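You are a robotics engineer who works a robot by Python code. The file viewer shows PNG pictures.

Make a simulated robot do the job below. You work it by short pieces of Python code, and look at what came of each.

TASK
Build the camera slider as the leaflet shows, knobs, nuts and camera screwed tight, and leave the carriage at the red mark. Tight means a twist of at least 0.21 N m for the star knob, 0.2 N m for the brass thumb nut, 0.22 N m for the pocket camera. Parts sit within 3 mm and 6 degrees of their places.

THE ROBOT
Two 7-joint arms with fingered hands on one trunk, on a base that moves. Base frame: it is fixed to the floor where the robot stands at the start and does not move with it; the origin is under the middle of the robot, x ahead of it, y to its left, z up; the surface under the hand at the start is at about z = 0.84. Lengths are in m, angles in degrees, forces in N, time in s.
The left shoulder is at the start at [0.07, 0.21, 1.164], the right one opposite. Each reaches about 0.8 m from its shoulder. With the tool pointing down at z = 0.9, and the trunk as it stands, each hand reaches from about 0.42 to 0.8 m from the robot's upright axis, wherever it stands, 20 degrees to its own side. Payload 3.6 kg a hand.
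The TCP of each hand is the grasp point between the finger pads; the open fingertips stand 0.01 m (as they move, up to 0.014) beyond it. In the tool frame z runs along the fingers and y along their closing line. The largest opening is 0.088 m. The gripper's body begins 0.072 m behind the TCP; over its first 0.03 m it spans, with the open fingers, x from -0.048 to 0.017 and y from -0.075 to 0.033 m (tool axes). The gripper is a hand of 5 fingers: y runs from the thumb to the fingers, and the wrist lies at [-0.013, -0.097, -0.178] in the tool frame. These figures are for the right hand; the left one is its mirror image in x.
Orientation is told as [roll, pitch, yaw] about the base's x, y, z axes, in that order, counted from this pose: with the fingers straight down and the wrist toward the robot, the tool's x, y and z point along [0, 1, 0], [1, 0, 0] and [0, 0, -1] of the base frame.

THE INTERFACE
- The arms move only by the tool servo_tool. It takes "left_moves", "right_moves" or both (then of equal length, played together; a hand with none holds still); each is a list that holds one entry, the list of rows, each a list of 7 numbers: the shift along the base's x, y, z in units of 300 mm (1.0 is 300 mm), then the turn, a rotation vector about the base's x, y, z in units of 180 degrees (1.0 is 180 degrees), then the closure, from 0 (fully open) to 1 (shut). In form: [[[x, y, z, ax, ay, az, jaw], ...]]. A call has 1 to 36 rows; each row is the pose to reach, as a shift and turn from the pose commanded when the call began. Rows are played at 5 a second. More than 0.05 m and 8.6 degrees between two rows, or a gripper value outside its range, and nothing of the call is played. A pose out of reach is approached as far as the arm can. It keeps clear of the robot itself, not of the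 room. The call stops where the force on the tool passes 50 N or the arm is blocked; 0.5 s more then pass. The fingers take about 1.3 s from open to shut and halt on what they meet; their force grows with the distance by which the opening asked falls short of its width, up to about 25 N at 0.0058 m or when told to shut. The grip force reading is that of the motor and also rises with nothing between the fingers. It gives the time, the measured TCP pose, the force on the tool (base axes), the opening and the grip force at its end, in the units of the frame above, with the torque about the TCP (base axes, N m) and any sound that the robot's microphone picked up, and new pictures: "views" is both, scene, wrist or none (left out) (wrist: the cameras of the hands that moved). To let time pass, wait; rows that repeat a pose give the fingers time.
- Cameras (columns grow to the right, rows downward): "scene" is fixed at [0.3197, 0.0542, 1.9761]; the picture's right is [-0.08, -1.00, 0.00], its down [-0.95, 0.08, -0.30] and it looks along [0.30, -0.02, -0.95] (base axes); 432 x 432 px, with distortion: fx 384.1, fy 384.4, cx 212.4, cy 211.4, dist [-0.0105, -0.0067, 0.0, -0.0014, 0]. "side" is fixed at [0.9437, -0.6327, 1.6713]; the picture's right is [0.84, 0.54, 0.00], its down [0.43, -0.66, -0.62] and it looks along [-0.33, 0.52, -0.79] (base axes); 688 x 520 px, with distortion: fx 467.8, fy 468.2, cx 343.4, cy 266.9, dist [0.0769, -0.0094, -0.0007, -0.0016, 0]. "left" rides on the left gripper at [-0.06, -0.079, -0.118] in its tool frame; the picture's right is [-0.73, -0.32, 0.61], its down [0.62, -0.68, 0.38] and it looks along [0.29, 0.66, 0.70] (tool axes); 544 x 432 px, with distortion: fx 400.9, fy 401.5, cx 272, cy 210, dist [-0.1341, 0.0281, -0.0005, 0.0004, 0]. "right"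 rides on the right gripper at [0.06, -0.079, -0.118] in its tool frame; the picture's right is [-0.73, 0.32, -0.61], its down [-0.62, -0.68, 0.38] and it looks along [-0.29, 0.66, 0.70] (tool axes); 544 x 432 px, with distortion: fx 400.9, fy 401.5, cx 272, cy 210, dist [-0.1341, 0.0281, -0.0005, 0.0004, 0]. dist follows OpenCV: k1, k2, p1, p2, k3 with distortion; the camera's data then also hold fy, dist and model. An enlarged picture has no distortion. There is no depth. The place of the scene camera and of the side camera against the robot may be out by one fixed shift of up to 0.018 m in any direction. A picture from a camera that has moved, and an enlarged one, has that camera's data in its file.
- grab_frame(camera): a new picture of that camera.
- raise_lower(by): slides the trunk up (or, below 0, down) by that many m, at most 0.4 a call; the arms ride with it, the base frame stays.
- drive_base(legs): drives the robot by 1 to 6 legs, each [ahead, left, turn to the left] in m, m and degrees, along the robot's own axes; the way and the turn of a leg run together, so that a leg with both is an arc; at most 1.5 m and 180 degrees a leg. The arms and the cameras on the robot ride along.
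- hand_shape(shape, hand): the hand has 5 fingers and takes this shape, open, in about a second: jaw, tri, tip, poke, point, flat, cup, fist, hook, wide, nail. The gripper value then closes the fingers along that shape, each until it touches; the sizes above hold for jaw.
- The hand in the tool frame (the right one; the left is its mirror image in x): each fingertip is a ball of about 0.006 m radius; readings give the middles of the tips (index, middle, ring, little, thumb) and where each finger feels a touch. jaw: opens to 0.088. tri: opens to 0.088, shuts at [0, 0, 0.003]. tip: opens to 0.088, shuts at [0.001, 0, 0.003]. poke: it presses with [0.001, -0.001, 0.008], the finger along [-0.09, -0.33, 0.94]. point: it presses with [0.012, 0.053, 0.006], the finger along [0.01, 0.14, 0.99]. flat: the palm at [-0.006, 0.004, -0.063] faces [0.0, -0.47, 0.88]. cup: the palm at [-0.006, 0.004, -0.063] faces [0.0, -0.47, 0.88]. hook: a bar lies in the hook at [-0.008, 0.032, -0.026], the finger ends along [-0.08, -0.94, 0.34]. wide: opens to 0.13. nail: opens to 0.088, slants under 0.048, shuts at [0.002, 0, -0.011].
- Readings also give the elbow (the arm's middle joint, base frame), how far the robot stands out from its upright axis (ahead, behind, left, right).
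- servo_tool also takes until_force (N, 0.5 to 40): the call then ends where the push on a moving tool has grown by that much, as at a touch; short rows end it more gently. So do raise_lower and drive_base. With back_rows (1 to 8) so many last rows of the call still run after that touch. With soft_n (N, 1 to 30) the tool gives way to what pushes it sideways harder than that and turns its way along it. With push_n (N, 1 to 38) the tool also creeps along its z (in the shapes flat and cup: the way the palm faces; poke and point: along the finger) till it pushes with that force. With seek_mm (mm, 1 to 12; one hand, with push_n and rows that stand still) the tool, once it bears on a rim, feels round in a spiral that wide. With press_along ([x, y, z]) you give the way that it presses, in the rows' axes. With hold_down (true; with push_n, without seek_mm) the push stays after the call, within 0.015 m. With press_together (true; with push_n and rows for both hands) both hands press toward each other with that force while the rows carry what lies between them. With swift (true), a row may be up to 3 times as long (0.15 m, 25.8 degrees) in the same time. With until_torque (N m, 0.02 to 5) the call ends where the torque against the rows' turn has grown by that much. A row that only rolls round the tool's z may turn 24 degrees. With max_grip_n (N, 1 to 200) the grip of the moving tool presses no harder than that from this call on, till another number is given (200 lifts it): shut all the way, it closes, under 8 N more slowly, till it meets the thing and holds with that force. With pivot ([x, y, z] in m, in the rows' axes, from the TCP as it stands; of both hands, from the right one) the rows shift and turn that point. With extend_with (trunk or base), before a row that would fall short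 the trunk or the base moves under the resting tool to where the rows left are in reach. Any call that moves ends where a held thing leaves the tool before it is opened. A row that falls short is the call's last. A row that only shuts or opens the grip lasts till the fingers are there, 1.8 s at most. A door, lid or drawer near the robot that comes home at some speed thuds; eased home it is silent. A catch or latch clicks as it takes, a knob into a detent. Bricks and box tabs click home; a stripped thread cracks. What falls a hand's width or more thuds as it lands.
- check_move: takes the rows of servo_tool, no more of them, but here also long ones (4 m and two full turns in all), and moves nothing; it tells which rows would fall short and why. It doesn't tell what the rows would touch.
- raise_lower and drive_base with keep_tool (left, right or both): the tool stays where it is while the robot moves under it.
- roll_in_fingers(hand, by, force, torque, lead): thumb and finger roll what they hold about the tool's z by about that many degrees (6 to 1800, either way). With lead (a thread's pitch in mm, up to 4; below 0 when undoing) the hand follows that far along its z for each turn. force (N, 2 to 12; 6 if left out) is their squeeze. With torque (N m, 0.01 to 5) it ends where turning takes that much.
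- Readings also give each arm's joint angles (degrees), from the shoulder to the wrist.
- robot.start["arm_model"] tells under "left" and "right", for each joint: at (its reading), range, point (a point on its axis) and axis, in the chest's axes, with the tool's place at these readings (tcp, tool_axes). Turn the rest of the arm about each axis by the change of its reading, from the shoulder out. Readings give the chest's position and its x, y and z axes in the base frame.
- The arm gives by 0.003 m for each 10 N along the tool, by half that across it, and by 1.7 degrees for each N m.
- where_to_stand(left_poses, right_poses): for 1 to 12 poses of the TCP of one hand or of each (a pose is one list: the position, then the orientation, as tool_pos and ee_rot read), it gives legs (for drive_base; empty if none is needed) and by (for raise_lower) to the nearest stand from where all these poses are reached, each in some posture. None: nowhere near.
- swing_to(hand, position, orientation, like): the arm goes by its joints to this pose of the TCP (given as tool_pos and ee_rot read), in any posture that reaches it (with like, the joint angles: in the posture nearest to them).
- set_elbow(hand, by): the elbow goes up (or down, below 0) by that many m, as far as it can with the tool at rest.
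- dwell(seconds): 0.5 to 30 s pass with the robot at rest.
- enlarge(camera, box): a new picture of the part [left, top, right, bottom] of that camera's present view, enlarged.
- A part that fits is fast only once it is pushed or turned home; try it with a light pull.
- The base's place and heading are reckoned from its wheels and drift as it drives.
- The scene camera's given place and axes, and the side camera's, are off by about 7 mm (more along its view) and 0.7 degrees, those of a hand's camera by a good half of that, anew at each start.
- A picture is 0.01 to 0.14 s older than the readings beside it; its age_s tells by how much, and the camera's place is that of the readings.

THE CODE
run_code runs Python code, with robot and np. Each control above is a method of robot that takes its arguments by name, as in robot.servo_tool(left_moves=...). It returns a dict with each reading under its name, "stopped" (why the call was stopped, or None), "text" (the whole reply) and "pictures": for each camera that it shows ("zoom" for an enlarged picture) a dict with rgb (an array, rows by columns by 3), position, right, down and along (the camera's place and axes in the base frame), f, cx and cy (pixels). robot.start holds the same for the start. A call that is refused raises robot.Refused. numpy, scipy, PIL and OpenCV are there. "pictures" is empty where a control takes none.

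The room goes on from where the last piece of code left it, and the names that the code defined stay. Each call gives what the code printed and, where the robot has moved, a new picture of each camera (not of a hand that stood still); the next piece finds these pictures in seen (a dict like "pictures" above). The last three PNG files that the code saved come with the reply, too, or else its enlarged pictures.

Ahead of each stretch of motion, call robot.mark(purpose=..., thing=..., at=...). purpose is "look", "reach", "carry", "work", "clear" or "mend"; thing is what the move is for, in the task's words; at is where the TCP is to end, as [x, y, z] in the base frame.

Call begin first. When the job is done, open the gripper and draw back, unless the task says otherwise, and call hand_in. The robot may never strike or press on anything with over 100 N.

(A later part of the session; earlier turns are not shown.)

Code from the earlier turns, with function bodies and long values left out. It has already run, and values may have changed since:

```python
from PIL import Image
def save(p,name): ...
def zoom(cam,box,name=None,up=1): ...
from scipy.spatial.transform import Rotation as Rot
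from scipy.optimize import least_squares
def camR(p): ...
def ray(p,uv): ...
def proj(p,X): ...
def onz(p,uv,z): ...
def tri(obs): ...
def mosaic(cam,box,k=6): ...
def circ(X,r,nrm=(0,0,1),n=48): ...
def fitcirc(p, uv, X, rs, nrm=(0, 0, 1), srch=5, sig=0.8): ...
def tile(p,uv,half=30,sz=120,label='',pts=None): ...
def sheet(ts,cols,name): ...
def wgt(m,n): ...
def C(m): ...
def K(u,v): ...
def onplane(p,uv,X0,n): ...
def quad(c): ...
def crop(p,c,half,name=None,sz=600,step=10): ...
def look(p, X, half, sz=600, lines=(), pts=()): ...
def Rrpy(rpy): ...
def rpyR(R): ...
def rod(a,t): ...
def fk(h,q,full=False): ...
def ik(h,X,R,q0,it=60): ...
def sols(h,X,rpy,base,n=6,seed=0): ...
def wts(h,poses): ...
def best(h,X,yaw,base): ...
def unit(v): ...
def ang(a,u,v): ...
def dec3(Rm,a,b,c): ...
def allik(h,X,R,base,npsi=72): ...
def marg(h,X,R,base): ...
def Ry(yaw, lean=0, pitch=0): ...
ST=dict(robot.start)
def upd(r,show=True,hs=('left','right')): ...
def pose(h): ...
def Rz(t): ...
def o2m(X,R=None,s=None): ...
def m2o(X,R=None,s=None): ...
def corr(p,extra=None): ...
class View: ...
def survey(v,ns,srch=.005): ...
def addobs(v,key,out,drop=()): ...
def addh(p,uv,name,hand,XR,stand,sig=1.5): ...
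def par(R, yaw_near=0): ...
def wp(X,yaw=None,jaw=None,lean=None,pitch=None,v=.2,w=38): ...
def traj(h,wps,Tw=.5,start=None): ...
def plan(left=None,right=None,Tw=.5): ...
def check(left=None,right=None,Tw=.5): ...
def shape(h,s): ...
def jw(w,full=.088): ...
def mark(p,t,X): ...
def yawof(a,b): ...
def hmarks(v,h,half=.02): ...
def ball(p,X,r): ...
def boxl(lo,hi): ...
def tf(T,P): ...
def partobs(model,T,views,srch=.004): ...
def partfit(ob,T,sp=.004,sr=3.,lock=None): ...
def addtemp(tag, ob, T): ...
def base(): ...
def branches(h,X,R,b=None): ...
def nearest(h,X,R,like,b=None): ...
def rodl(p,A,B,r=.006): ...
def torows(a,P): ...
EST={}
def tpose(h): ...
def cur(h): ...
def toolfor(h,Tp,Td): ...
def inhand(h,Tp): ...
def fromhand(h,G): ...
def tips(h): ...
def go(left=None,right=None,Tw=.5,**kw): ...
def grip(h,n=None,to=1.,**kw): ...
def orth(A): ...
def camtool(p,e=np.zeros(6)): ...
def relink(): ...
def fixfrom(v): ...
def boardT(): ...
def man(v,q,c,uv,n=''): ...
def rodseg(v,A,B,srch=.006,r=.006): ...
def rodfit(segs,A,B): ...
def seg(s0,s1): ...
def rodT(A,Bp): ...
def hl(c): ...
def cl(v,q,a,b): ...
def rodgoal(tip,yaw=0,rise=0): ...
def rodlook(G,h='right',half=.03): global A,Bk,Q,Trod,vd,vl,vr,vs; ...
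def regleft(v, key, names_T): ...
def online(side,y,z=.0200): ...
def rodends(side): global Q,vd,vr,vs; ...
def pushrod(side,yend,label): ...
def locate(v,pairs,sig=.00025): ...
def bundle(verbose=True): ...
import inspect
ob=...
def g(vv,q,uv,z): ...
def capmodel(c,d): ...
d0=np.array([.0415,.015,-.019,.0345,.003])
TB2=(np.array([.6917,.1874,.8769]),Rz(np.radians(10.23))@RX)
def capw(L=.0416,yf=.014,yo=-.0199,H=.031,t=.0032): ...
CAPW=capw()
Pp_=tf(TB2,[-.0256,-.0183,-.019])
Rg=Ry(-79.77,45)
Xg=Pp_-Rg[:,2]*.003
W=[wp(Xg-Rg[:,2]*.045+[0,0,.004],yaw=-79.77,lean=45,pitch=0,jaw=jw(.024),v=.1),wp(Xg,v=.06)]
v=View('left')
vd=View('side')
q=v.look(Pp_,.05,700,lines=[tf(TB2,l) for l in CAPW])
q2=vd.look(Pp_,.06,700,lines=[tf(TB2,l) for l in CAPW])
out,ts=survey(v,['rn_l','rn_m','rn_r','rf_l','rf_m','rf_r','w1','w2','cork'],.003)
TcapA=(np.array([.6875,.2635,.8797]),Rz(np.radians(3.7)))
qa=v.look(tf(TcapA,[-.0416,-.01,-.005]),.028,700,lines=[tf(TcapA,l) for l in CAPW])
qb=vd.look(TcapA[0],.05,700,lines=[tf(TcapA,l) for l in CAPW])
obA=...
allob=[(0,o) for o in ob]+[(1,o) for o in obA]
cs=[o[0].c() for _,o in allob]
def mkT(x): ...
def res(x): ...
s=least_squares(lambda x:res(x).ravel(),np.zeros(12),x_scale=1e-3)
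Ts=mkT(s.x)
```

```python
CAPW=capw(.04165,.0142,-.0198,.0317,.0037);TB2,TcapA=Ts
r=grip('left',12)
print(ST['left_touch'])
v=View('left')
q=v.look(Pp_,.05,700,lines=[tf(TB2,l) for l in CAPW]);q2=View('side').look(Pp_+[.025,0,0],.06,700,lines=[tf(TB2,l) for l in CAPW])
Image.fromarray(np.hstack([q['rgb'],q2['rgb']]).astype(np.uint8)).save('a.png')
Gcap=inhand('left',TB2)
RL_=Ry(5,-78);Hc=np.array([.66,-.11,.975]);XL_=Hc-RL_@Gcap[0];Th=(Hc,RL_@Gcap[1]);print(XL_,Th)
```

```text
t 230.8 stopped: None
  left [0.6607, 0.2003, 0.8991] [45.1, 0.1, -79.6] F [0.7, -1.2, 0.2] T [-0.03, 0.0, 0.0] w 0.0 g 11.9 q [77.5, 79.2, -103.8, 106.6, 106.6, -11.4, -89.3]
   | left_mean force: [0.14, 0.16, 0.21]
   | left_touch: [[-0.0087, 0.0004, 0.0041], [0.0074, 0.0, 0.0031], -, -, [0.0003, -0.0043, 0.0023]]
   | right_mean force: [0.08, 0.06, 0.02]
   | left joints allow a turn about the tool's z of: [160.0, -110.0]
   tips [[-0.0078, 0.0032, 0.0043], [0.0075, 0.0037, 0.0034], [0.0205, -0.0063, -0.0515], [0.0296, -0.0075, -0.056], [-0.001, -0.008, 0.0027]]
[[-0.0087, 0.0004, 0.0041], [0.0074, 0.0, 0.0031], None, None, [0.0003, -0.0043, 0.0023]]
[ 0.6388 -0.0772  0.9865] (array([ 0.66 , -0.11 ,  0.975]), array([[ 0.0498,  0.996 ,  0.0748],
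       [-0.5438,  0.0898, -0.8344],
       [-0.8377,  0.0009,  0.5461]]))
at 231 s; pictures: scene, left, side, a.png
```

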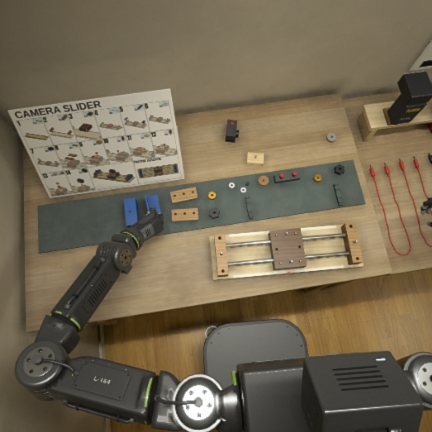

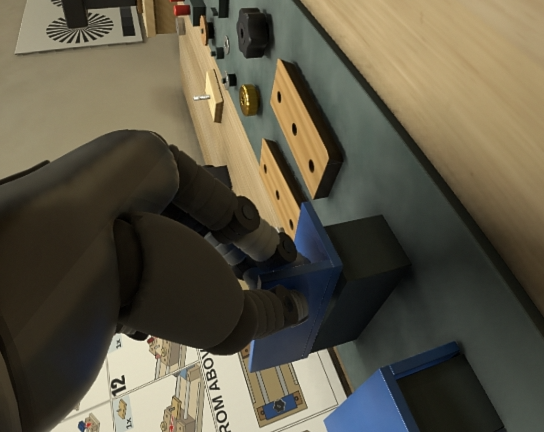

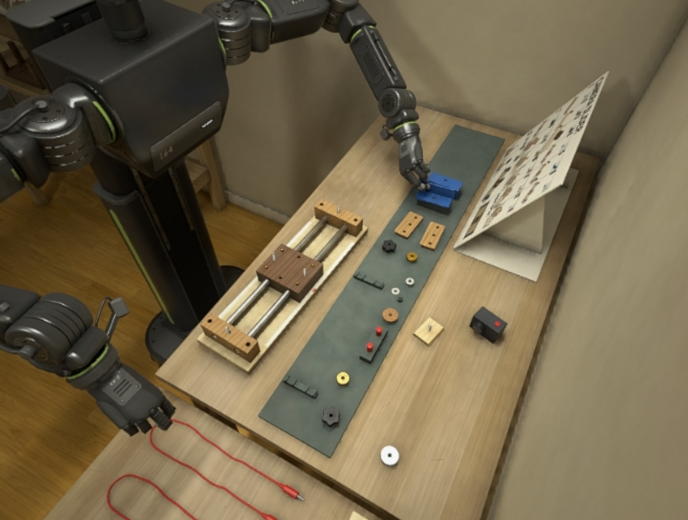

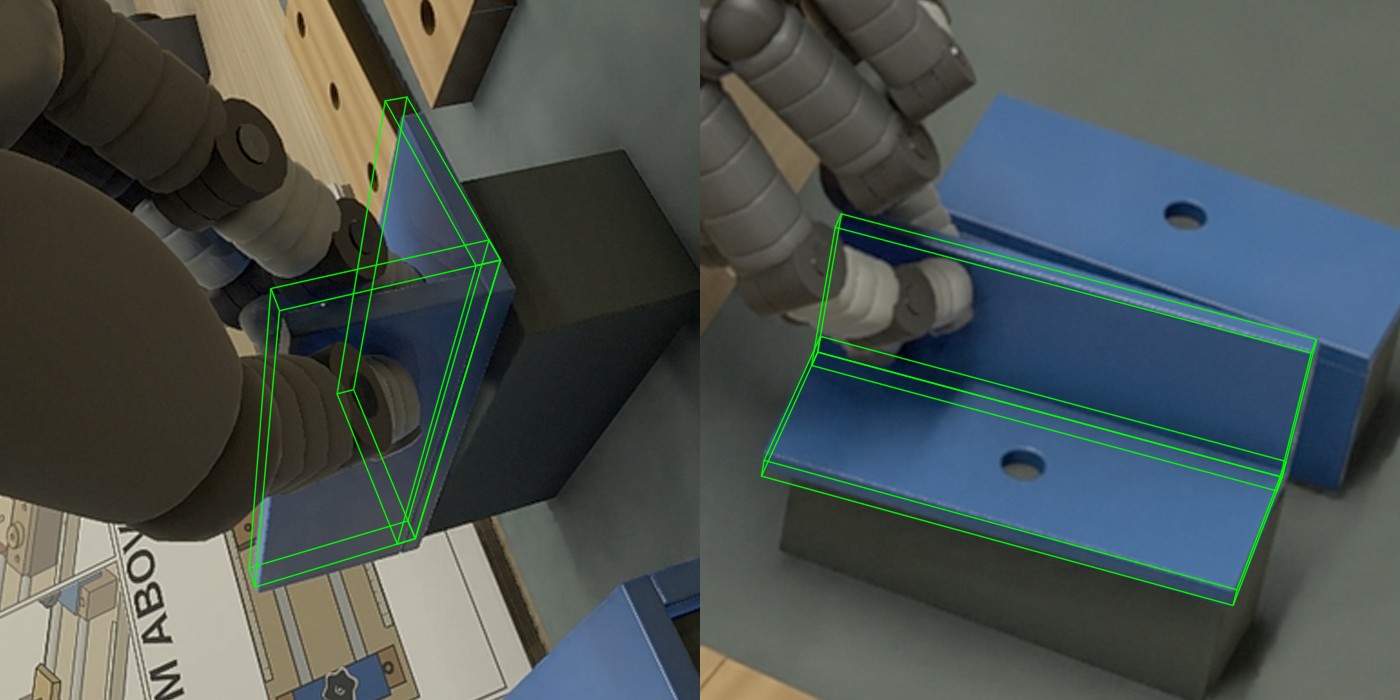

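```python
def RxD(a): return Rot.from_euler('x',a,degrees=True).as_matrix()
def capgrasp(T,back=0,p=3.,zf=.0032,yn=0):
    R=T[1]@np.diag([-1.,1,-1])@RxD(-p);X=tf(T,[0,-.0028,-.00185+zf-.021*np.sin(np.radians(p))])+T[1][:,2]*back;a=par(R,yn);return X,dict(yaw=a[0],lean=a[1],pitch=a[2])
Xr,o_r=capgrasp(Th,.035);print(Xr,o_r)
X0=cur('left')[:3]
WL=[wp(X0+[-.005,0,.04],v=.08),wp(X0+[-.02,-.06,.09],yaw=-62,lean=20,v=.15),wp(XL_,yaw=5,lean=-78,pitch=0,v=.15,w=36)]
WR=[wp(cur('right')[:3]+[0,0,.001],v=.0006),wp([.63,-.32,1.03],yaw=3,lean=35,pitch=0,v=.15),wp(Xr,jaw=jw(.052),v=.1,**o_r)]
r=check(left=WL,right=WR)
```

```text
[ 0.6598 -0.1397  0.9942] {'yaw': np.float64(2.6394439511434022), 'lean': np.float64(56.938265569835025), 'pitch': np.float64(-1.6898550152475094)}
29 rows: every row is in reach
left fingertips at the last pose, as now bent (base frame): [[0.642, -0.082, 0.993], [0.643, -0.078, 0.979], [0.628, -0.023, 0.976], [0.626, -0.016, 0.969], [0.631, -0.08, 0.985]]
right fingertips at the last pose, as now bent (base frame): [[0.676, -0.132, 0.999], [0.676, -0.141, 0.987], [0.655, -0.191, 1.001], [0.655, -0.201, 0.996], [0.642, -0.139, 0.992]]
at 231 s; pictures: scene, side
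```

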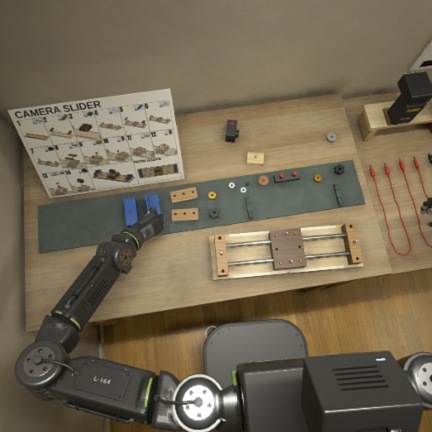

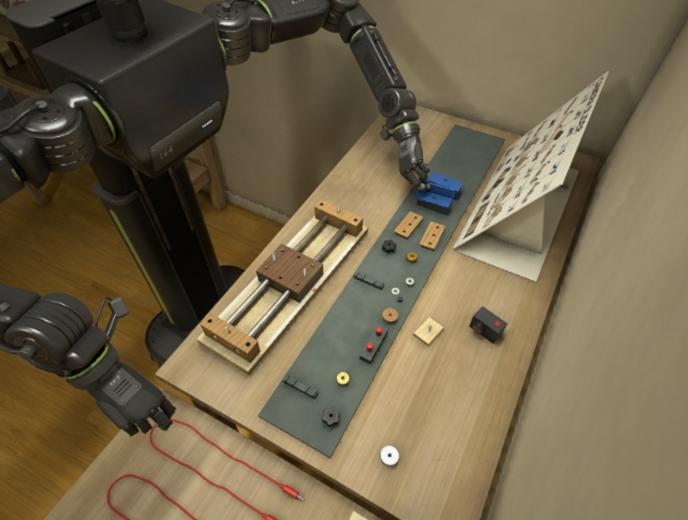

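```python
mark('mend','blue cap',XL_)
r=go(left=WL,right=WR)
Tn=fromhand('left',Gcap);vr=View('right');vl=View('left');vd=View('side');vs=View('scene')
L_=[tf(Tn,l) for l in CAPW]+[circ(Tn[0],.0037,Tn[1][:,2])]
qr_=vr.look(Tn[0],.055,700,lines=L_);ql_=vl.look(Tn[0],.055,700,lines=L_);qd_=vd.look(Tn[0],.06,700,lines=L_)
Image.fromarray(np.hstack([qr_['rgb'],ql_['rgb']]).astype(np.uint8)).save('a.png');save(qd_,'b.png')
```

```text
t 237.7 stopped: None
  left [0.6397, -0.078, 0.9854] [-77.7, 0.0, 5.2] F [-0.5, 0.5, -0.6] T [0.01, -0.02, 0.01] w 0.0 g 12.0 q [89.0, 52.1, -123.0, 116.4, 123.5, 28.7, 39.3]
  right [0.6596, -0.1408, 0.9929] [56.9, -1.9, 2.7] F [0.9, -1.0, 1.4] T [0.01, -0.02, -0.01] w 0.0516 g 0.1 q [62.3, 48.0, -75.9, 112.4, 46.8, -27.4, 93.2]
   | left_touch: [[-0.0102, -0.002, 0.0032], [0.0094, 0.0013, 0.0023], -, -, [-0.0012, -0.0053, 0.0029]]
   | left joints allow a turn about the tool's z of: [120.0, -160.0]
   | right joints allow a turn about the tool's z of: [140.0, -120.0]
at 238 s; pictures: scene, right, left, side, a.png, b.png
```

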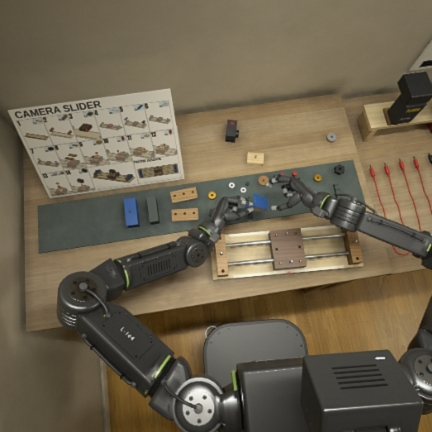

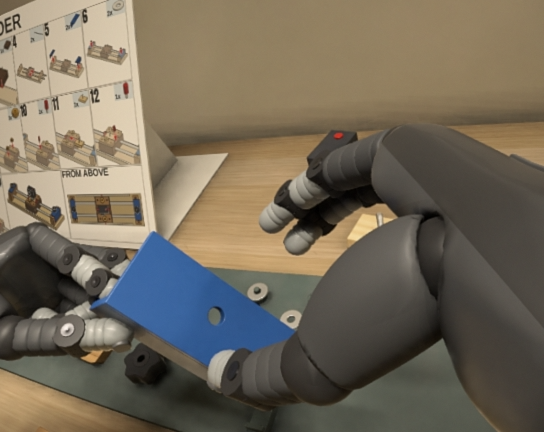

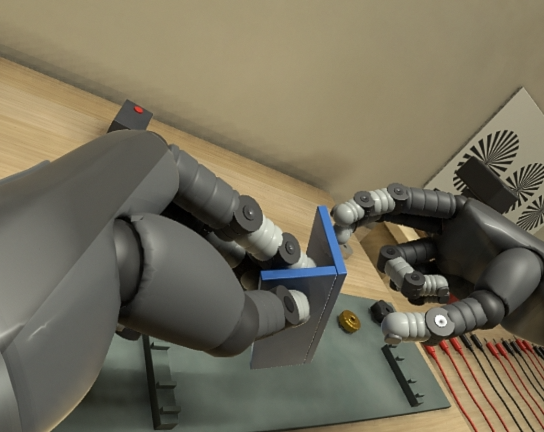

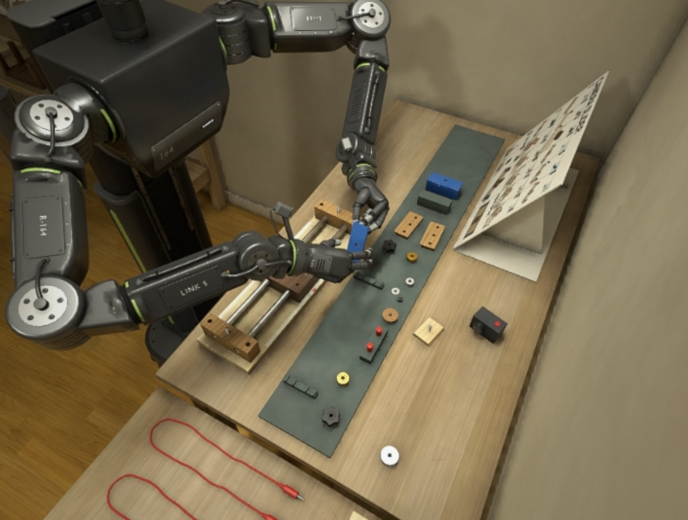

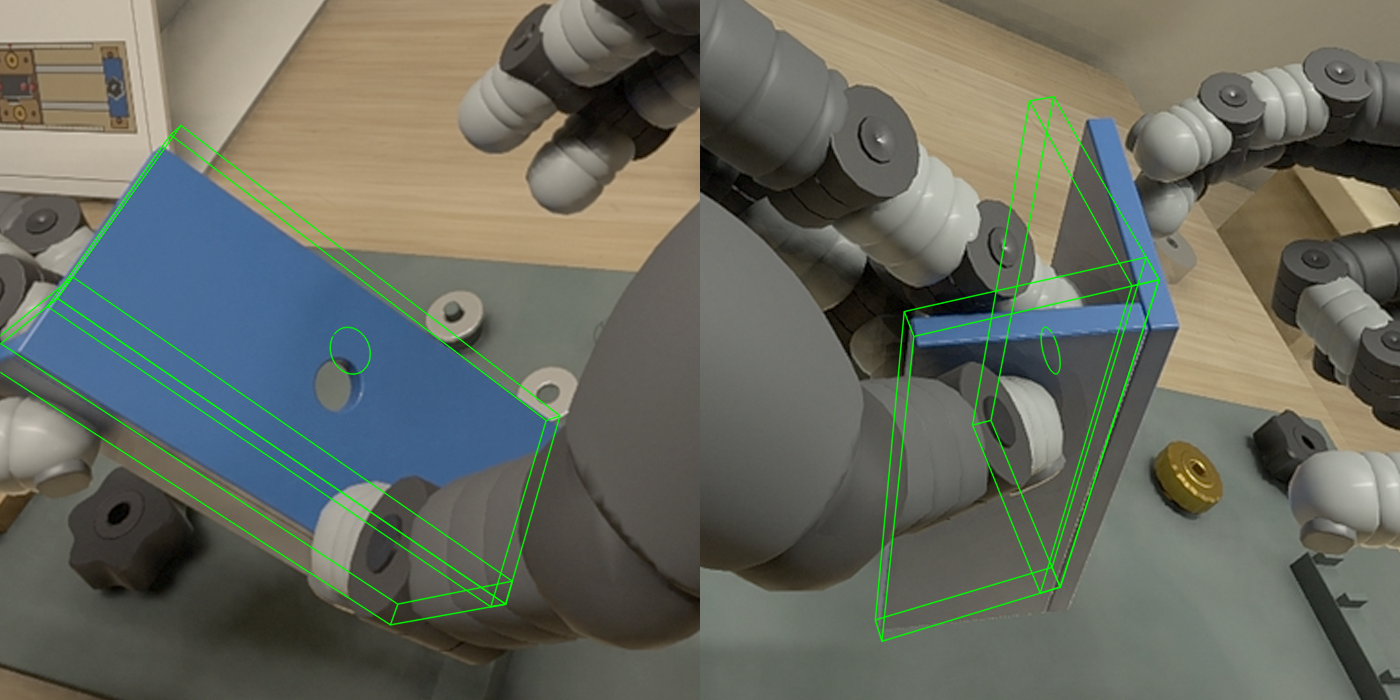

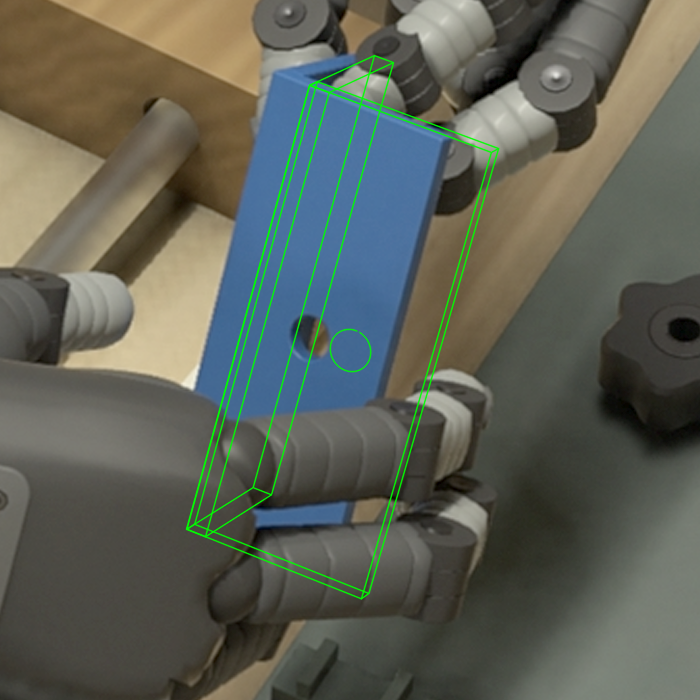

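```python
L0,YF,YO,HH,TT=.04165,.0142,-.0198,.0317,.0037
o1,t1=survey(vr,['w1','w2'],.004);o2_,t2=survey(vl,['w1','w2','cork','spacer','button'],.004);sheet(t1+t2,6,'c.png')
uvv,rr,s_,q,uv=vr.fit(onplane(vr.c(),vr.tov(qr_,(339,385)),Tn[0]+Tn[1][:,2]*.005,Tn[1][:,2]) if False else Tn[0],.0037,.008,Tn[1][:,2])
ob=[man(vr,qr_,[0,0,0],(339,385),'h'),man(vr,qr_,[-L0,YF,0],(162,148),'a'),man(vr,qr_,[-L0,YO,0],(22,351),'b'),
man(vl,ql_,[-L0,YF,0],(413,118),'a'),man(vl,ql_,[-L0,YF,-TT],(389,122),'a2'),man(vl,ql_,[-L0,YO,0],(478,328),'b'),man(vl,ql_,[-L0,YO,-HH],(218,347),'c'),man(vl,ql_,[-L0,YO+TT,-HH],(214,319),'c2'),man(vl,ql_,[L0,YO,0],(372,608),'d'),man(vl,ql_,[L0,YO,-HH],(188,630),'e'),
man(vd,qd_,[0,0,0],(310,338),'h'),man(vd,qd_,[-L0,YO,0],(274,71),'b'),man(vd,qd_,[-L0,YF,0],(445,141),'a')]
Tn2=partfit(ob,Tn,.02,20)
print(Rot.from_matrix(Tn[1].T@Tn2[1]).as_rotvec(degrees=True))
L_=[tf(Tn2,l) for l in CAPW]+[circ(Tn2[0],.0037,Tn2[1][:,2])]
a_=vr.look(Tn2[0],.055,700,lines=L_);b_=vl.look(Tn2[0],.055,700,lines=L_)
Image.fromarray(np.hstack([a_['rgb'],b_['rgb']]).astype(np.uint8)).save('a.png')
print(capgrasp(Tn2))
```

```text
part at [ 0.6545 -0.1134  0.9767] rpy [ 13.67  56.22 -81.18] res {'rih': [0.68, -1.36], 'ria': [0.37, -0.81], 'rib': [0.17, -0.79], 'lea': [-0.01, 0.56], 'lea2': [-0.29, 0.19], 'leb': [0.12, 0.02], 'lec': [-0.4, 0.17], 'lec2': [-0.39, 0.32], 'led': [0.18, 0.55], 'lee': [-0.46, 0.38], 'sih': [0.08, 0.02], 'sib': [-0.33, -0.13], 'sia': [-1.03, -0.91]}
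[10.7396 -0.7559  1.9636]
(array([ 0.6517, -0.1135,  0.9765]), {'yaw': np.float64(-5.155002927572386), 'lean': np.float64(57.34216279948739), 'pitch': np.float64(-9.176424312658417)})
at 238 s; pictures: c.png, a.png
```

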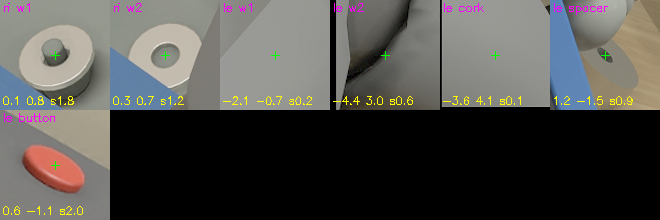

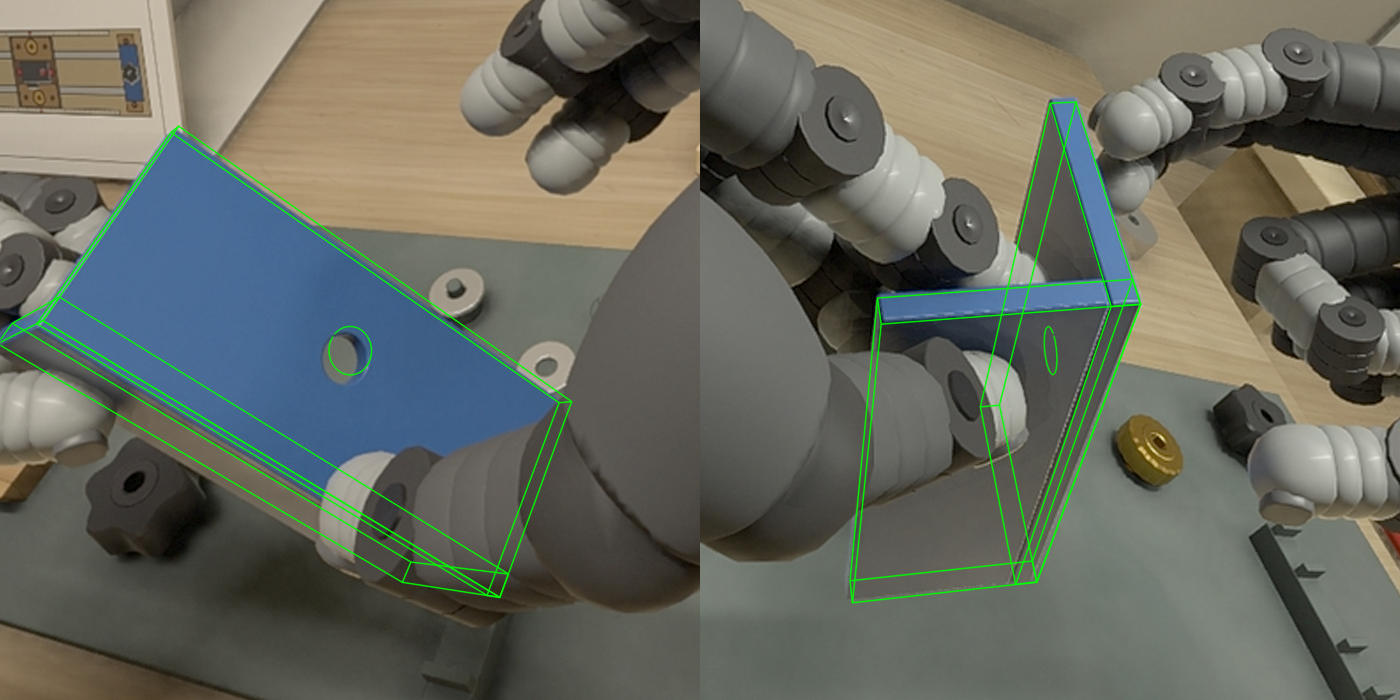

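```python
def partfit2(ob,T,sp=.02,sr=20.,sc=.0008):
    cams=sorted({o[0].cam for o in ob if o[0].cam in('left','right')});cs=[o[0].c() for o in ob]
    def mk(x): return (T[0]+x[:3],Rot.from_rotvec(x[3:6]).as_matrix()@T[1])
    def res(x):
        T2=mk(x);out=[]
        for c,o in zip(cs,ob):
            X=tf(T2,o[1])-(x[6+3*cams.index(o[0].cam):][:3] if o[0].cam in cams else 0)
            out.append((proj(c,X)-o[2])/c['f']*np.dot(X-c['position'],c['along'])*1000)
        return np.array(out)
    s=least_squares(lambda x:np.r_[res(x).ravel()/.25,x[:3]/sp,x[3:6]/np.radians(sr),x[6:]/sc],np.zeros(6+3*len(cams)),x_scale=1e-3)
    T2=mk(s.x);E={c:s.x[6+3*i:9+3*i] for i,c in enumerate(cams)}
    print('part at',T2[0],'rpy',Rot.from_matrix(T2[1]).as_euler('xyz',degrees=True).round(2),'cam err',{c:(e*1e3).round(1).tolist() for c,e in E.items()},'res',{o[0].cam[:2]+o[3]:r.round(2).tolist() for o,r in zip(ob,res(s.x))});return T2,E
Tn2,E=partfit2(ob,Tn2)
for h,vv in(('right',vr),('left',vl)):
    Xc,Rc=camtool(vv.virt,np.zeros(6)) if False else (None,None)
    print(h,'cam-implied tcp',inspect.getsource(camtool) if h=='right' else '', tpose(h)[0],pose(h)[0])
```

```text
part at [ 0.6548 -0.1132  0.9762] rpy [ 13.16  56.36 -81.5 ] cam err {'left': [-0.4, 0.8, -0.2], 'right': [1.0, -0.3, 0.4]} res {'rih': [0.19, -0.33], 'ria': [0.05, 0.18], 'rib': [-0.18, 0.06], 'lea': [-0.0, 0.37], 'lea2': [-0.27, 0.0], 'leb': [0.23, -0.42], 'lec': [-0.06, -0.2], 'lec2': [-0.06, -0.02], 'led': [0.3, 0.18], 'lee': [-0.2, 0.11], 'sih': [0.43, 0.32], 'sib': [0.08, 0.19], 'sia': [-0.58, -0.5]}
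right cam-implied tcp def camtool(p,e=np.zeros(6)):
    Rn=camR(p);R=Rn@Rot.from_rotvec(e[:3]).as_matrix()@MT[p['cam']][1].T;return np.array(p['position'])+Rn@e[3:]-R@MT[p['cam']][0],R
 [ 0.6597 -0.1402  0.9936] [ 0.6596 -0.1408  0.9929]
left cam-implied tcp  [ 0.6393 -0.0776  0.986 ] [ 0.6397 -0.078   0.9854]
at 238 s; pictures: none, as the robot has not moved
```

```python
def fixE(vv,e):
    h=vv.cam;X,R=camtool(vv.virt);EST[h]=(ST['t'],X+e,R);print(h,'true',o2m(X+e))
fixE(vr,E['right']);fixE(vl,E['left'])
Gcap=inhand('left',Tn2)
Xa,oa=capgrasp(Tn2,.014);Xb,ob_=capgrasp(Tn2)
mark('mend','blue cap',Xb)
r=go(right=[wp(Xa,v=.05,w=20,**oa),wp(Xb,v=.04)])
vr=View('right');vl=View('left')
L_=[tf(Tn2,l) for l in CAPW]+[circ(Tn2[0],.0037,Tn2[1][:,2])]
tp=tips('right')[[0,1,4]];print((tp-Tn2[0])@Tn2[1]*1e3)
def balls(vv,P,r=.006): return [circ(p,r,vv.c()['position']-p) for p in P]
a_=vr.look(Tn2[0],.05,700,lines=L_+balls(vr,tp));b_=vl.look(Tn2[0],.05,700,lines=L_+balls(vl,tp))
Image.fromarray(np.hstack([a_['rgb'],b_['rgb']]).astype(np.uint8)).save('a.png')
```

```text
right true [ 0.6599 -0.1401  0.9932]
left true [ 0.6388 -0.0761  0.9857]
t 239.4 stopped: None
  right [0.6508, -0.1123, 0.9762] [57.4, -9.0, -5.2] F [-0.5, 1.0, 0.6] T [0.01, 0.01, 0.02] w 0.0516 g 0.1 q [46.6, 41.0, -65.7, 117.1, 15.2, -37.5, 108.2]
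   | left_touch: [[-0.0092, -0.0019, 0.0022], [0.0084, 0.0014, 0.0025], -, -, [-0.0007, -0.0044, 0.0031]]
   | right joints allow a turn about the tool's z of: [160.0, -340.0]
[[ -9.2223  28.1766  -2.3174]
 [  6.9776  27.6528  -1.7361]
 [ -0.7861 -36.136   -3.7956]]
at 239 s; pictures: scene, right, side, a.png
```

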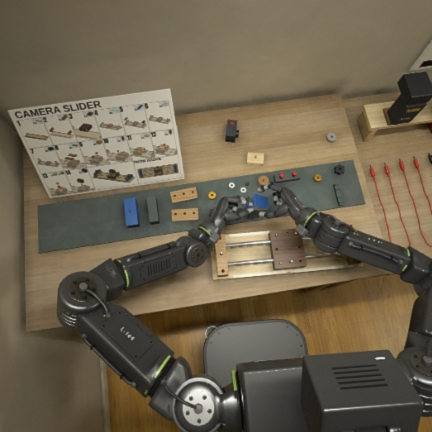

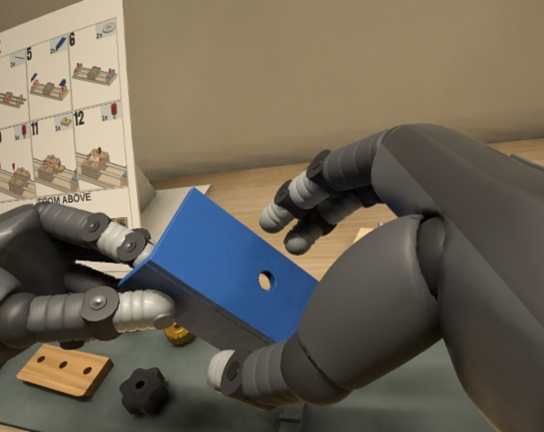

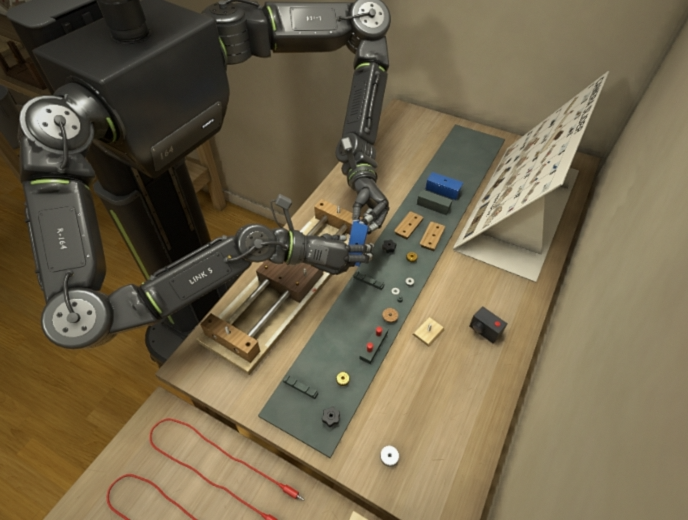

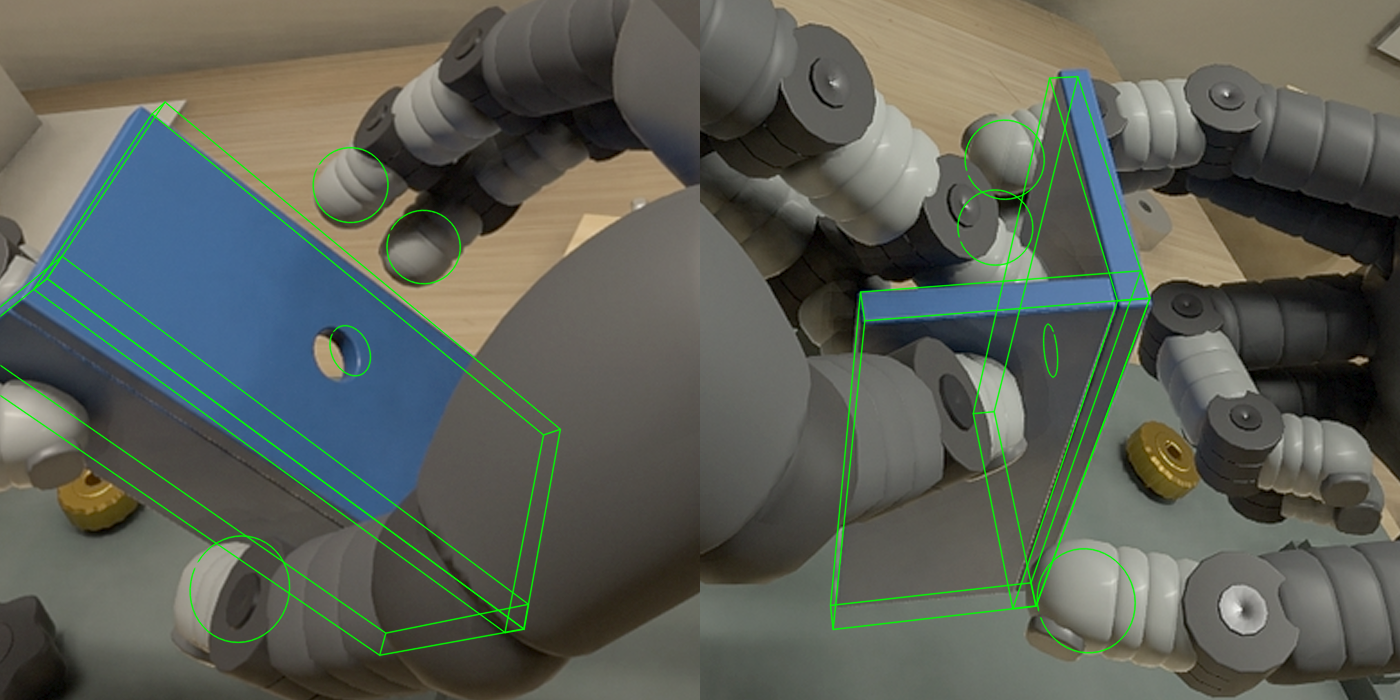

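```python
Image.fromarray(np.hstack([a_['clean'],b_['clean']]).astype(np.uint8)).save('a.png')
vd=View('side');qd_=vd.look(Tn2[0],.06,700);save(qd_,'b.png')
```

```text
at 239 s; pictures: a.png, b.png
```

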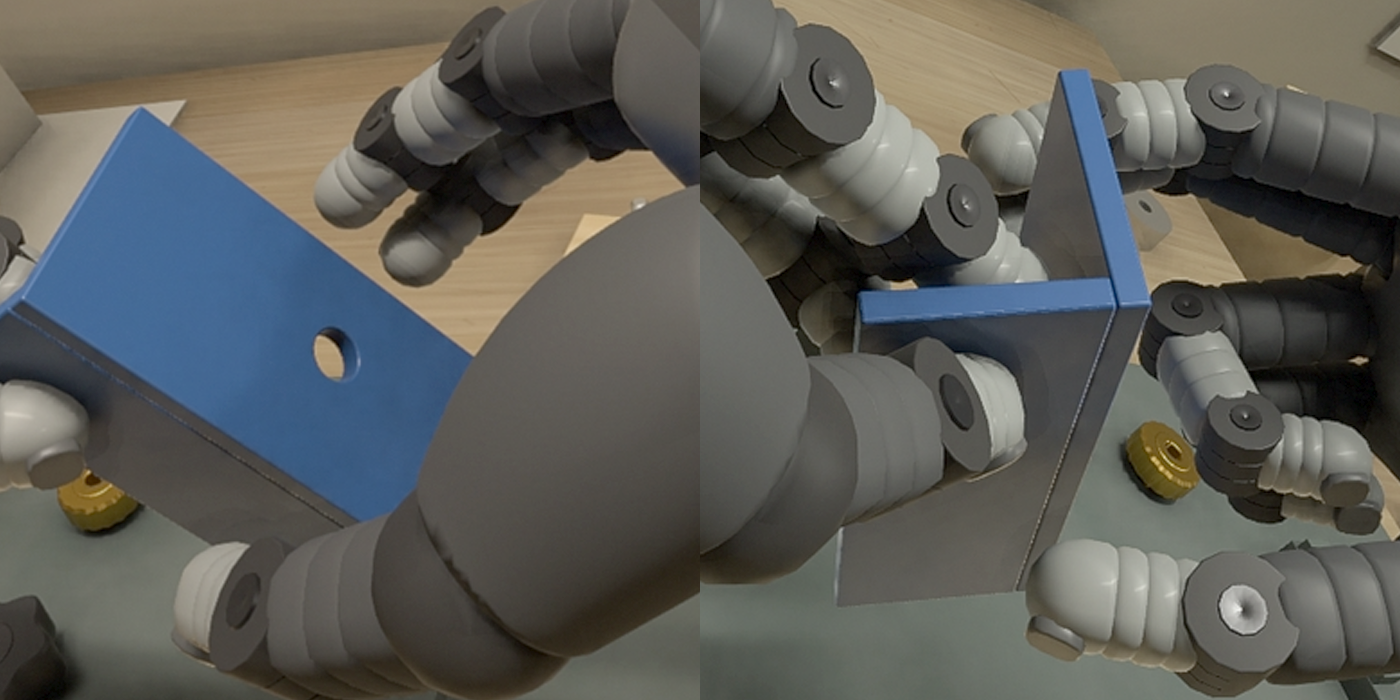

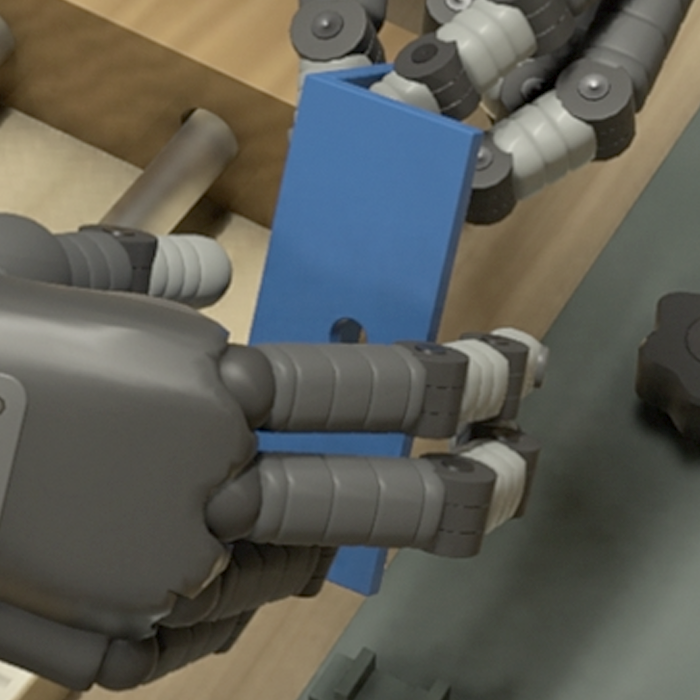

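```python
ob=[man(vr,a_,[0,0,0],(337,354),'h'),man(vr,a_,[-L0,YF,0],(143,106),'a'),man(vr,a_,[-L0,YO,0],(22,301),'b'),
man(vl,b_,[-L0,YF,0],(388,69),'a'),man(vl,b_,[-L0,YF,-TT],(360,71),'a2'),man(vl,b_,[-L0,YO,0],(450,304),'b'),man(vl,b_,[-L0,YO,-HH],(163,324),'c'),man(vl,b_,[-L0,YO+TT,-HH],(160,291),'c2'),man(vl,b_,[L0,YO,-TT],(316,591),'d'),man(vl,b_,[L0,YO,-HH],(136,607),'e'),
man(vd,qd_,[-L0,YO,0],(303,74),'b'),man(vd,qd_,[-L0,YF,0],(474,133),'a'),man(vd,qd_,[L0,YF,0],(369,596),'f')]
Tn3,E=partfit2(ob,Tn2)
print(Rot.from_matrix(Tn2[1].T@Tn3[1]).as_rotvec(degrees=True))
fixE(vr,E['right']);fixE(vl,E['left'])
tp=tips('right')[[0,1,4]];print((tp-Tn3[0])@Tn3[1]*1e3)
print(capgrasp(Tn3),cur('right'))
```

```text
part at [ 0.6544 -0.1126  0.9777] rpy [ 17.86  55.   -77.53] cam err {'left': [-0.3, 0.1, -0.7], 'right': [1.4, -0.4, 0.4]} res {'rih': [0.16, -0.19], 'ria': [-0.27, 0.26], 'rib': [0.18, -0.18], 'lea': [-0.0, 0.16], 'lea2': [-0.1, 0.05], 'leb': [0.29, -0.05], 'lec': [-0.03, -0.18], 'lec2': [-0.06, 0.14], 'led': [-0.1, -0.07], 'lee': [-0.03, 0.03], 'sib': [0.46, 0.14], 'sia': [-0.39, -0.1], 'sif': [-0.14, -0.12]}
[ 1.4297 -0.7104  2.5186]
right true [ 0.6518 -0.1121  0.9753]
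left true [ 0.6388 -0.0767  0.9852]
[[ -6.1149  28.7961  -4.3077]
 [ 10.0519  27.5594  -3.9161]
 [ -0.5798 -35.8475  -4.1472]]
(array([ 0.6517, -0.1127,  0.9773]), {'yaw': np.float64(-4.865879916519359), 'lean': np.float64(56.799793163852726), 'pitch': np.float64(-11.788117086645192)}) [ 0.6518 -0.1121  0.9753 -5.1365 57.4302 -8.8965  0.4091]
at 239 s; pictures: none, as the robot has not moved
```

```python
Xb,ob_=capgrasp(Tn3,.0003)
r=go(right=[wp(Xb,v=.02,w=20,jaw=jw(.041),**ob_)],Tw=.3,show=False)
r=grip('right',6)
vr=View('right');vl=View('left')
a_=vr.look(Tn3[0],.05,700);b_=vl.look(Tn3[0],.05,700)
Image.fromarray(np.hstack([a_['rgb'],b_['rgb']]).astype(np.uint8)).save('a.png')
```

```text
t 241.5 stopped: None
  right [0.6514, -0.1135, 0.9786] [56.9, -12.0, -5.1] F [0.6, 0.1, -0.7] T [-0.02, 0.0, 0.0] w 0.0308 g 5.9 q [45.4, 41.0, -65.0, 117.7, 11.9, -37.3, 107.7]
   | left_mean force: [-0.54, 0.24, -0.44]
   | left_touch: [[-0.0097, -0.0026, 0.0033], [0.0074, 0.002, 0.0031], -, -, [-0.0027, -0.0044, 0.0022]]
   | right_mean force: [0.51, -0.14, -0.08]
   | right_touch: [[0.0072, 0.017, 0.0029], [-0.0074, 0.017, 0.003], -, -, [0.0004, -0.0187, 0.0019]]
   | right joints allow a turn about the tool's z of: [110.0, -340.0]
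   tips [[0.007, 0.0206, 0.003], [-0.0074, 0.0224, 0.0031], [-0.0205, -0.0063, -0.0484], [-0.0302, -0.0064, -0.0529], [-0.0014, -0.0219, 0.0032]]
at 241 s; pictures: scene, right, side, a.png
```

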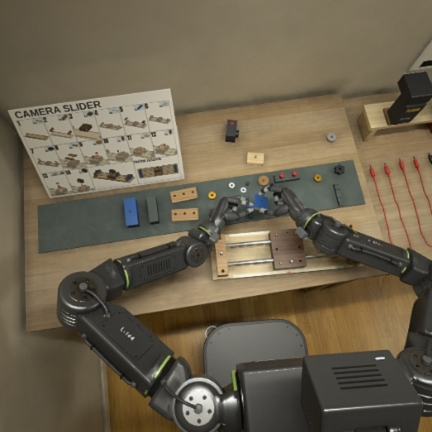

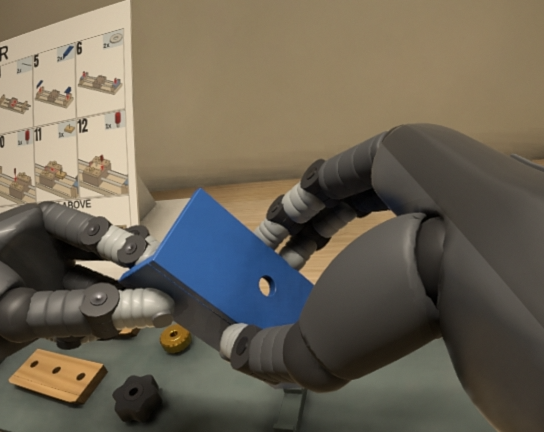

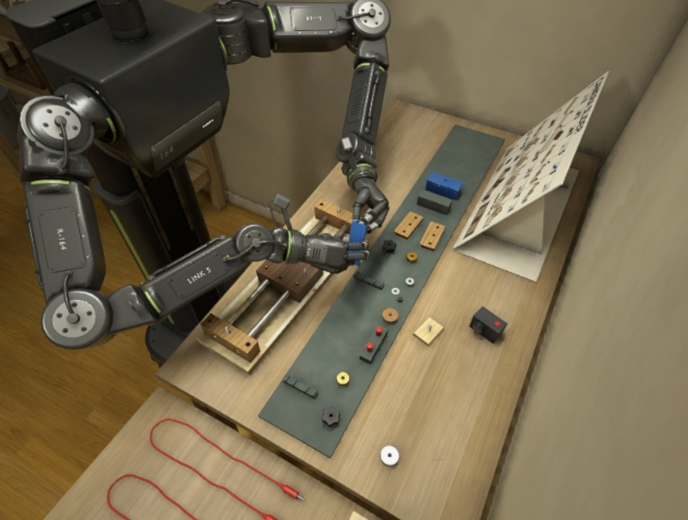

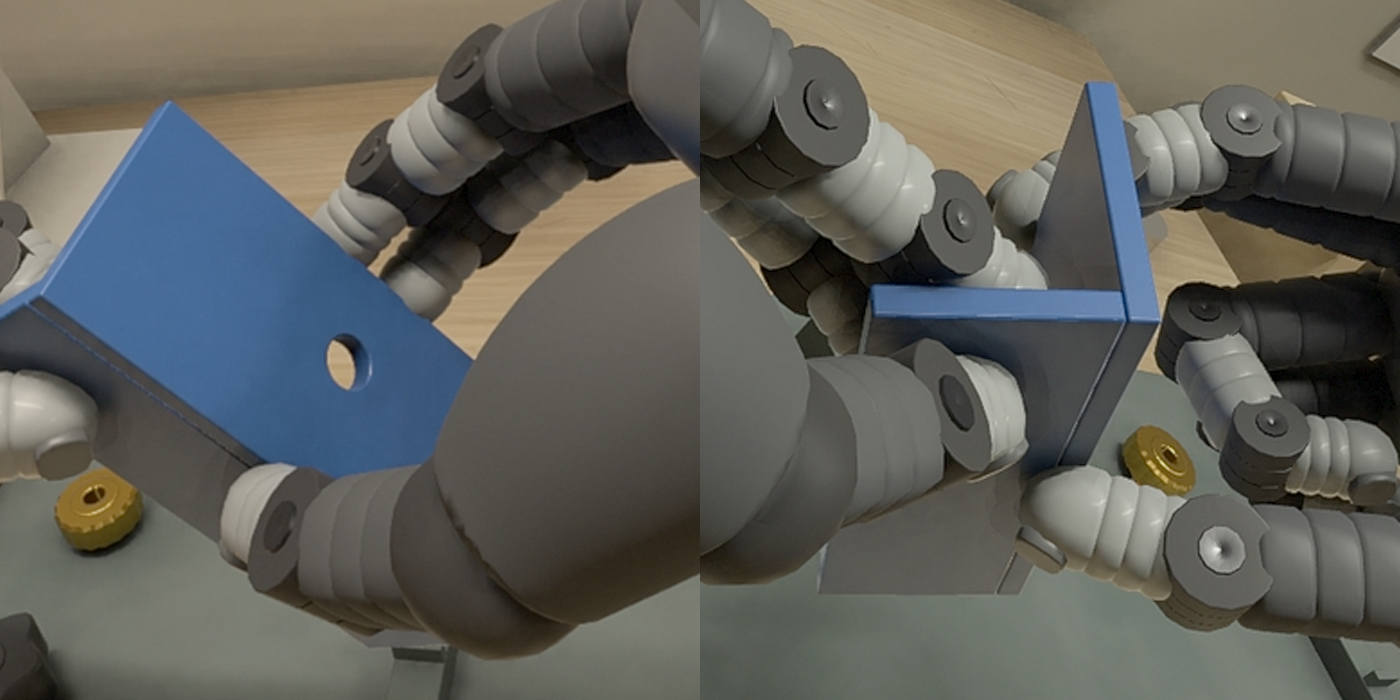

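```python
ob=[man(vr,a_,[0,0,0],(349,362),'h'),man(vr,a_,[-L0,YF,0],(170,100),'a'),man(vr,a_,[-L0,YO,0],(41,295),'b'),
man(vl,b_,[-L0,YF,0],(414,82),'a'),man(vl,b_,[-L0,YF,-TT],(387,83),'a2'),man(vl,b_,[-L0,YO,0],(460,323),'b'),man(vl,b_,[-L0,YO,-HH],(176,317),'c'),man(vl,b_,[-L0,YO+TT,-HH],(173,285),'c2'),man(vl,b_,[L0,YO,-TT],(298,594),'d'),man(vl,b_,[L0,YO,0],(319,594),'d2'),man(vl,b_,[L0,YO,-HH],(118,594),'e')]
Tn4,E=partfit2(ob,Tn3)
print(Rot.from_matrix(Tn3[1].T@Tn4[1]).as_rotvec(degrees=True))
fixE(vr,E['right']);fixE(vl,E['left'])
tp=tips('right')[[0,1,4]];print((tp-Tn4[0])@Tn4[1]*1e3)
X,R=tpose('right');print('touch',(X+np.array([ST['right_touch'][i] for i in(0,1,4)])@R.T-Tn4[0])@Tn4[1]*1e3)
print(capgrasp(Tn4),cur('right'))
L_=[tf(Tn4,l) for l in CAPW]+[circ(Tn4[0],.0037,Tn4[1][:,2])]
sh=lambda Ls,e:[l-e for l in Ls]
a2=vr.look(Tn4[0],.04,700,lines=sh(L_+balls(vr,tp),E['right']));b2=vl.look(Tn4[0],.04,700,lines=sh(L_+balls(vl,tp),E['left']))
Image.fromarray(np.hstack([a2['rgb'],b2['rgb']]).astype(np.uint8)).save('a.png')
```

```text
part at [ 0.6531 -0.1134  0.9782] rpy [ 24.45  57.09 -74.31] cam err {'left': [-0.9, 0.0, -0.5], 'right': [0.9, -0.0, 0.5]} res {'rih': [0.15, -0.27], 'ria': [-0.12, 0.22], 'rib': [-0.01, -0.04], 'lea': [0.15, 0.3], 'lea2': [-0.06, 0.02], 'leb': [0.29, -0.19], 'lec': [-0.24, -0.16], 'lec2': [-0.05, 0.07], 'led': [-0.21, -0.03], 'led2': [0.14, -0.05], 'lee': [-0.02, 0.13]}
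[3.914  2.6052 0.9187]
right true [ 0.6512 -0.1132  0.9776]
left true [ 0.6383 -0.0768  0.9855]
[[ -6.3958  18.7177  -3.6743]
 [  8.0186  20.3087  -3.1227]
 [  1.3659 -23.8977  -2.9442]]
touch [[ -6.6542  15.1226  -3.5383]
 [  7.9329  14.9111  -2.9547]
 [ -0.4446 -20.6551  -1.7704]]
(array([ 0.6503, -0.1133,  0.9777]), {'yaw': np.float64(-7.871671502674161), 'lean': np.float64(60.13443625226165), 'pitch': np.float64(-14.501257480365595)}) [  0.6512  -0.1132   0.9776  -5.0109  56.7805 -11.8848   1.    ]
at 241 s; pictures: a.png
```

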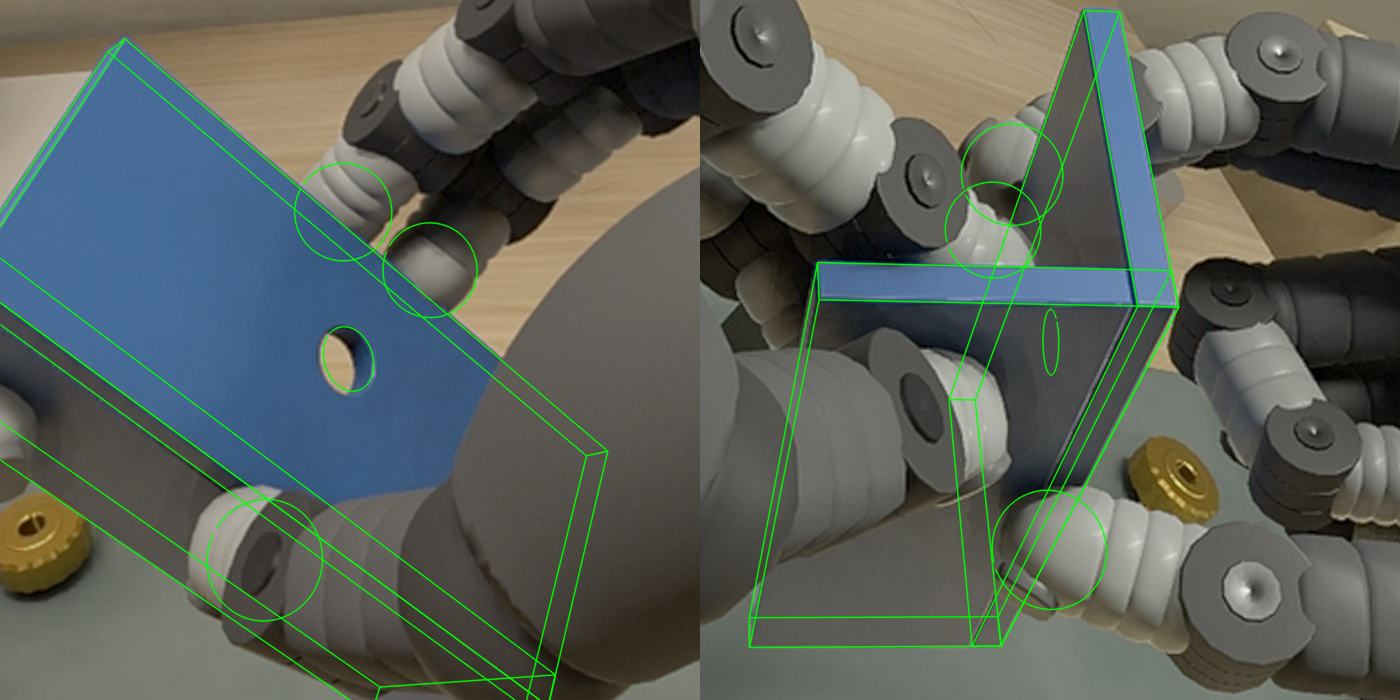

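```python
X,R=tpose('left')
mark('clear','blue cap',X-R[:,2]*.035)
r=go(left=[wp(X,jaw=jw(.02)),wp(X-R[:,2]*.035,v=.06)],Tw=.3,show=True)
vr=View('right');vl=View('left')
L_=[tf(Tn4,l) for l in CAPW]+[circ(Tn4[0],.0037,Tn4[1][:,2])]
a_=vr.look(Tn4[0],.05,700,lines=L_);b_=vl.look(Tn4[0],.05,700,lines=L_)
Image.fromarray(np.hstack([a_['rgb'],b_['rgb']]).astype(np.uint8)).save('a.png')
Image.fromarray(np.hstack([a_['clean'],b_['clean']]).astype(np.uint8)).save('b.png')
```

```text
t 244.0 stopped: None
  left [0.635, -0.0418, 0.9926] [-77.7, 0.0, 5.2] F [-0.4, 0.3, 0.4] T [0.0, -0.02, 0.03] w 0.0191 g 0.1 q [88.2, 59.4, -120.7, 117.3, 114.6, 23.2, 45.8]
   | right_touch: [[0.008, 0.0151, 0.004], [-0.0062, 0.0165, 0.0029], -, -, [-0.0001, -0.0183, 0.002]]
   | left joints allow a turn about the tool's z of: [110.0, -40.0]
at 244 s; pictures: scene, left, side, a.png, b.png
```

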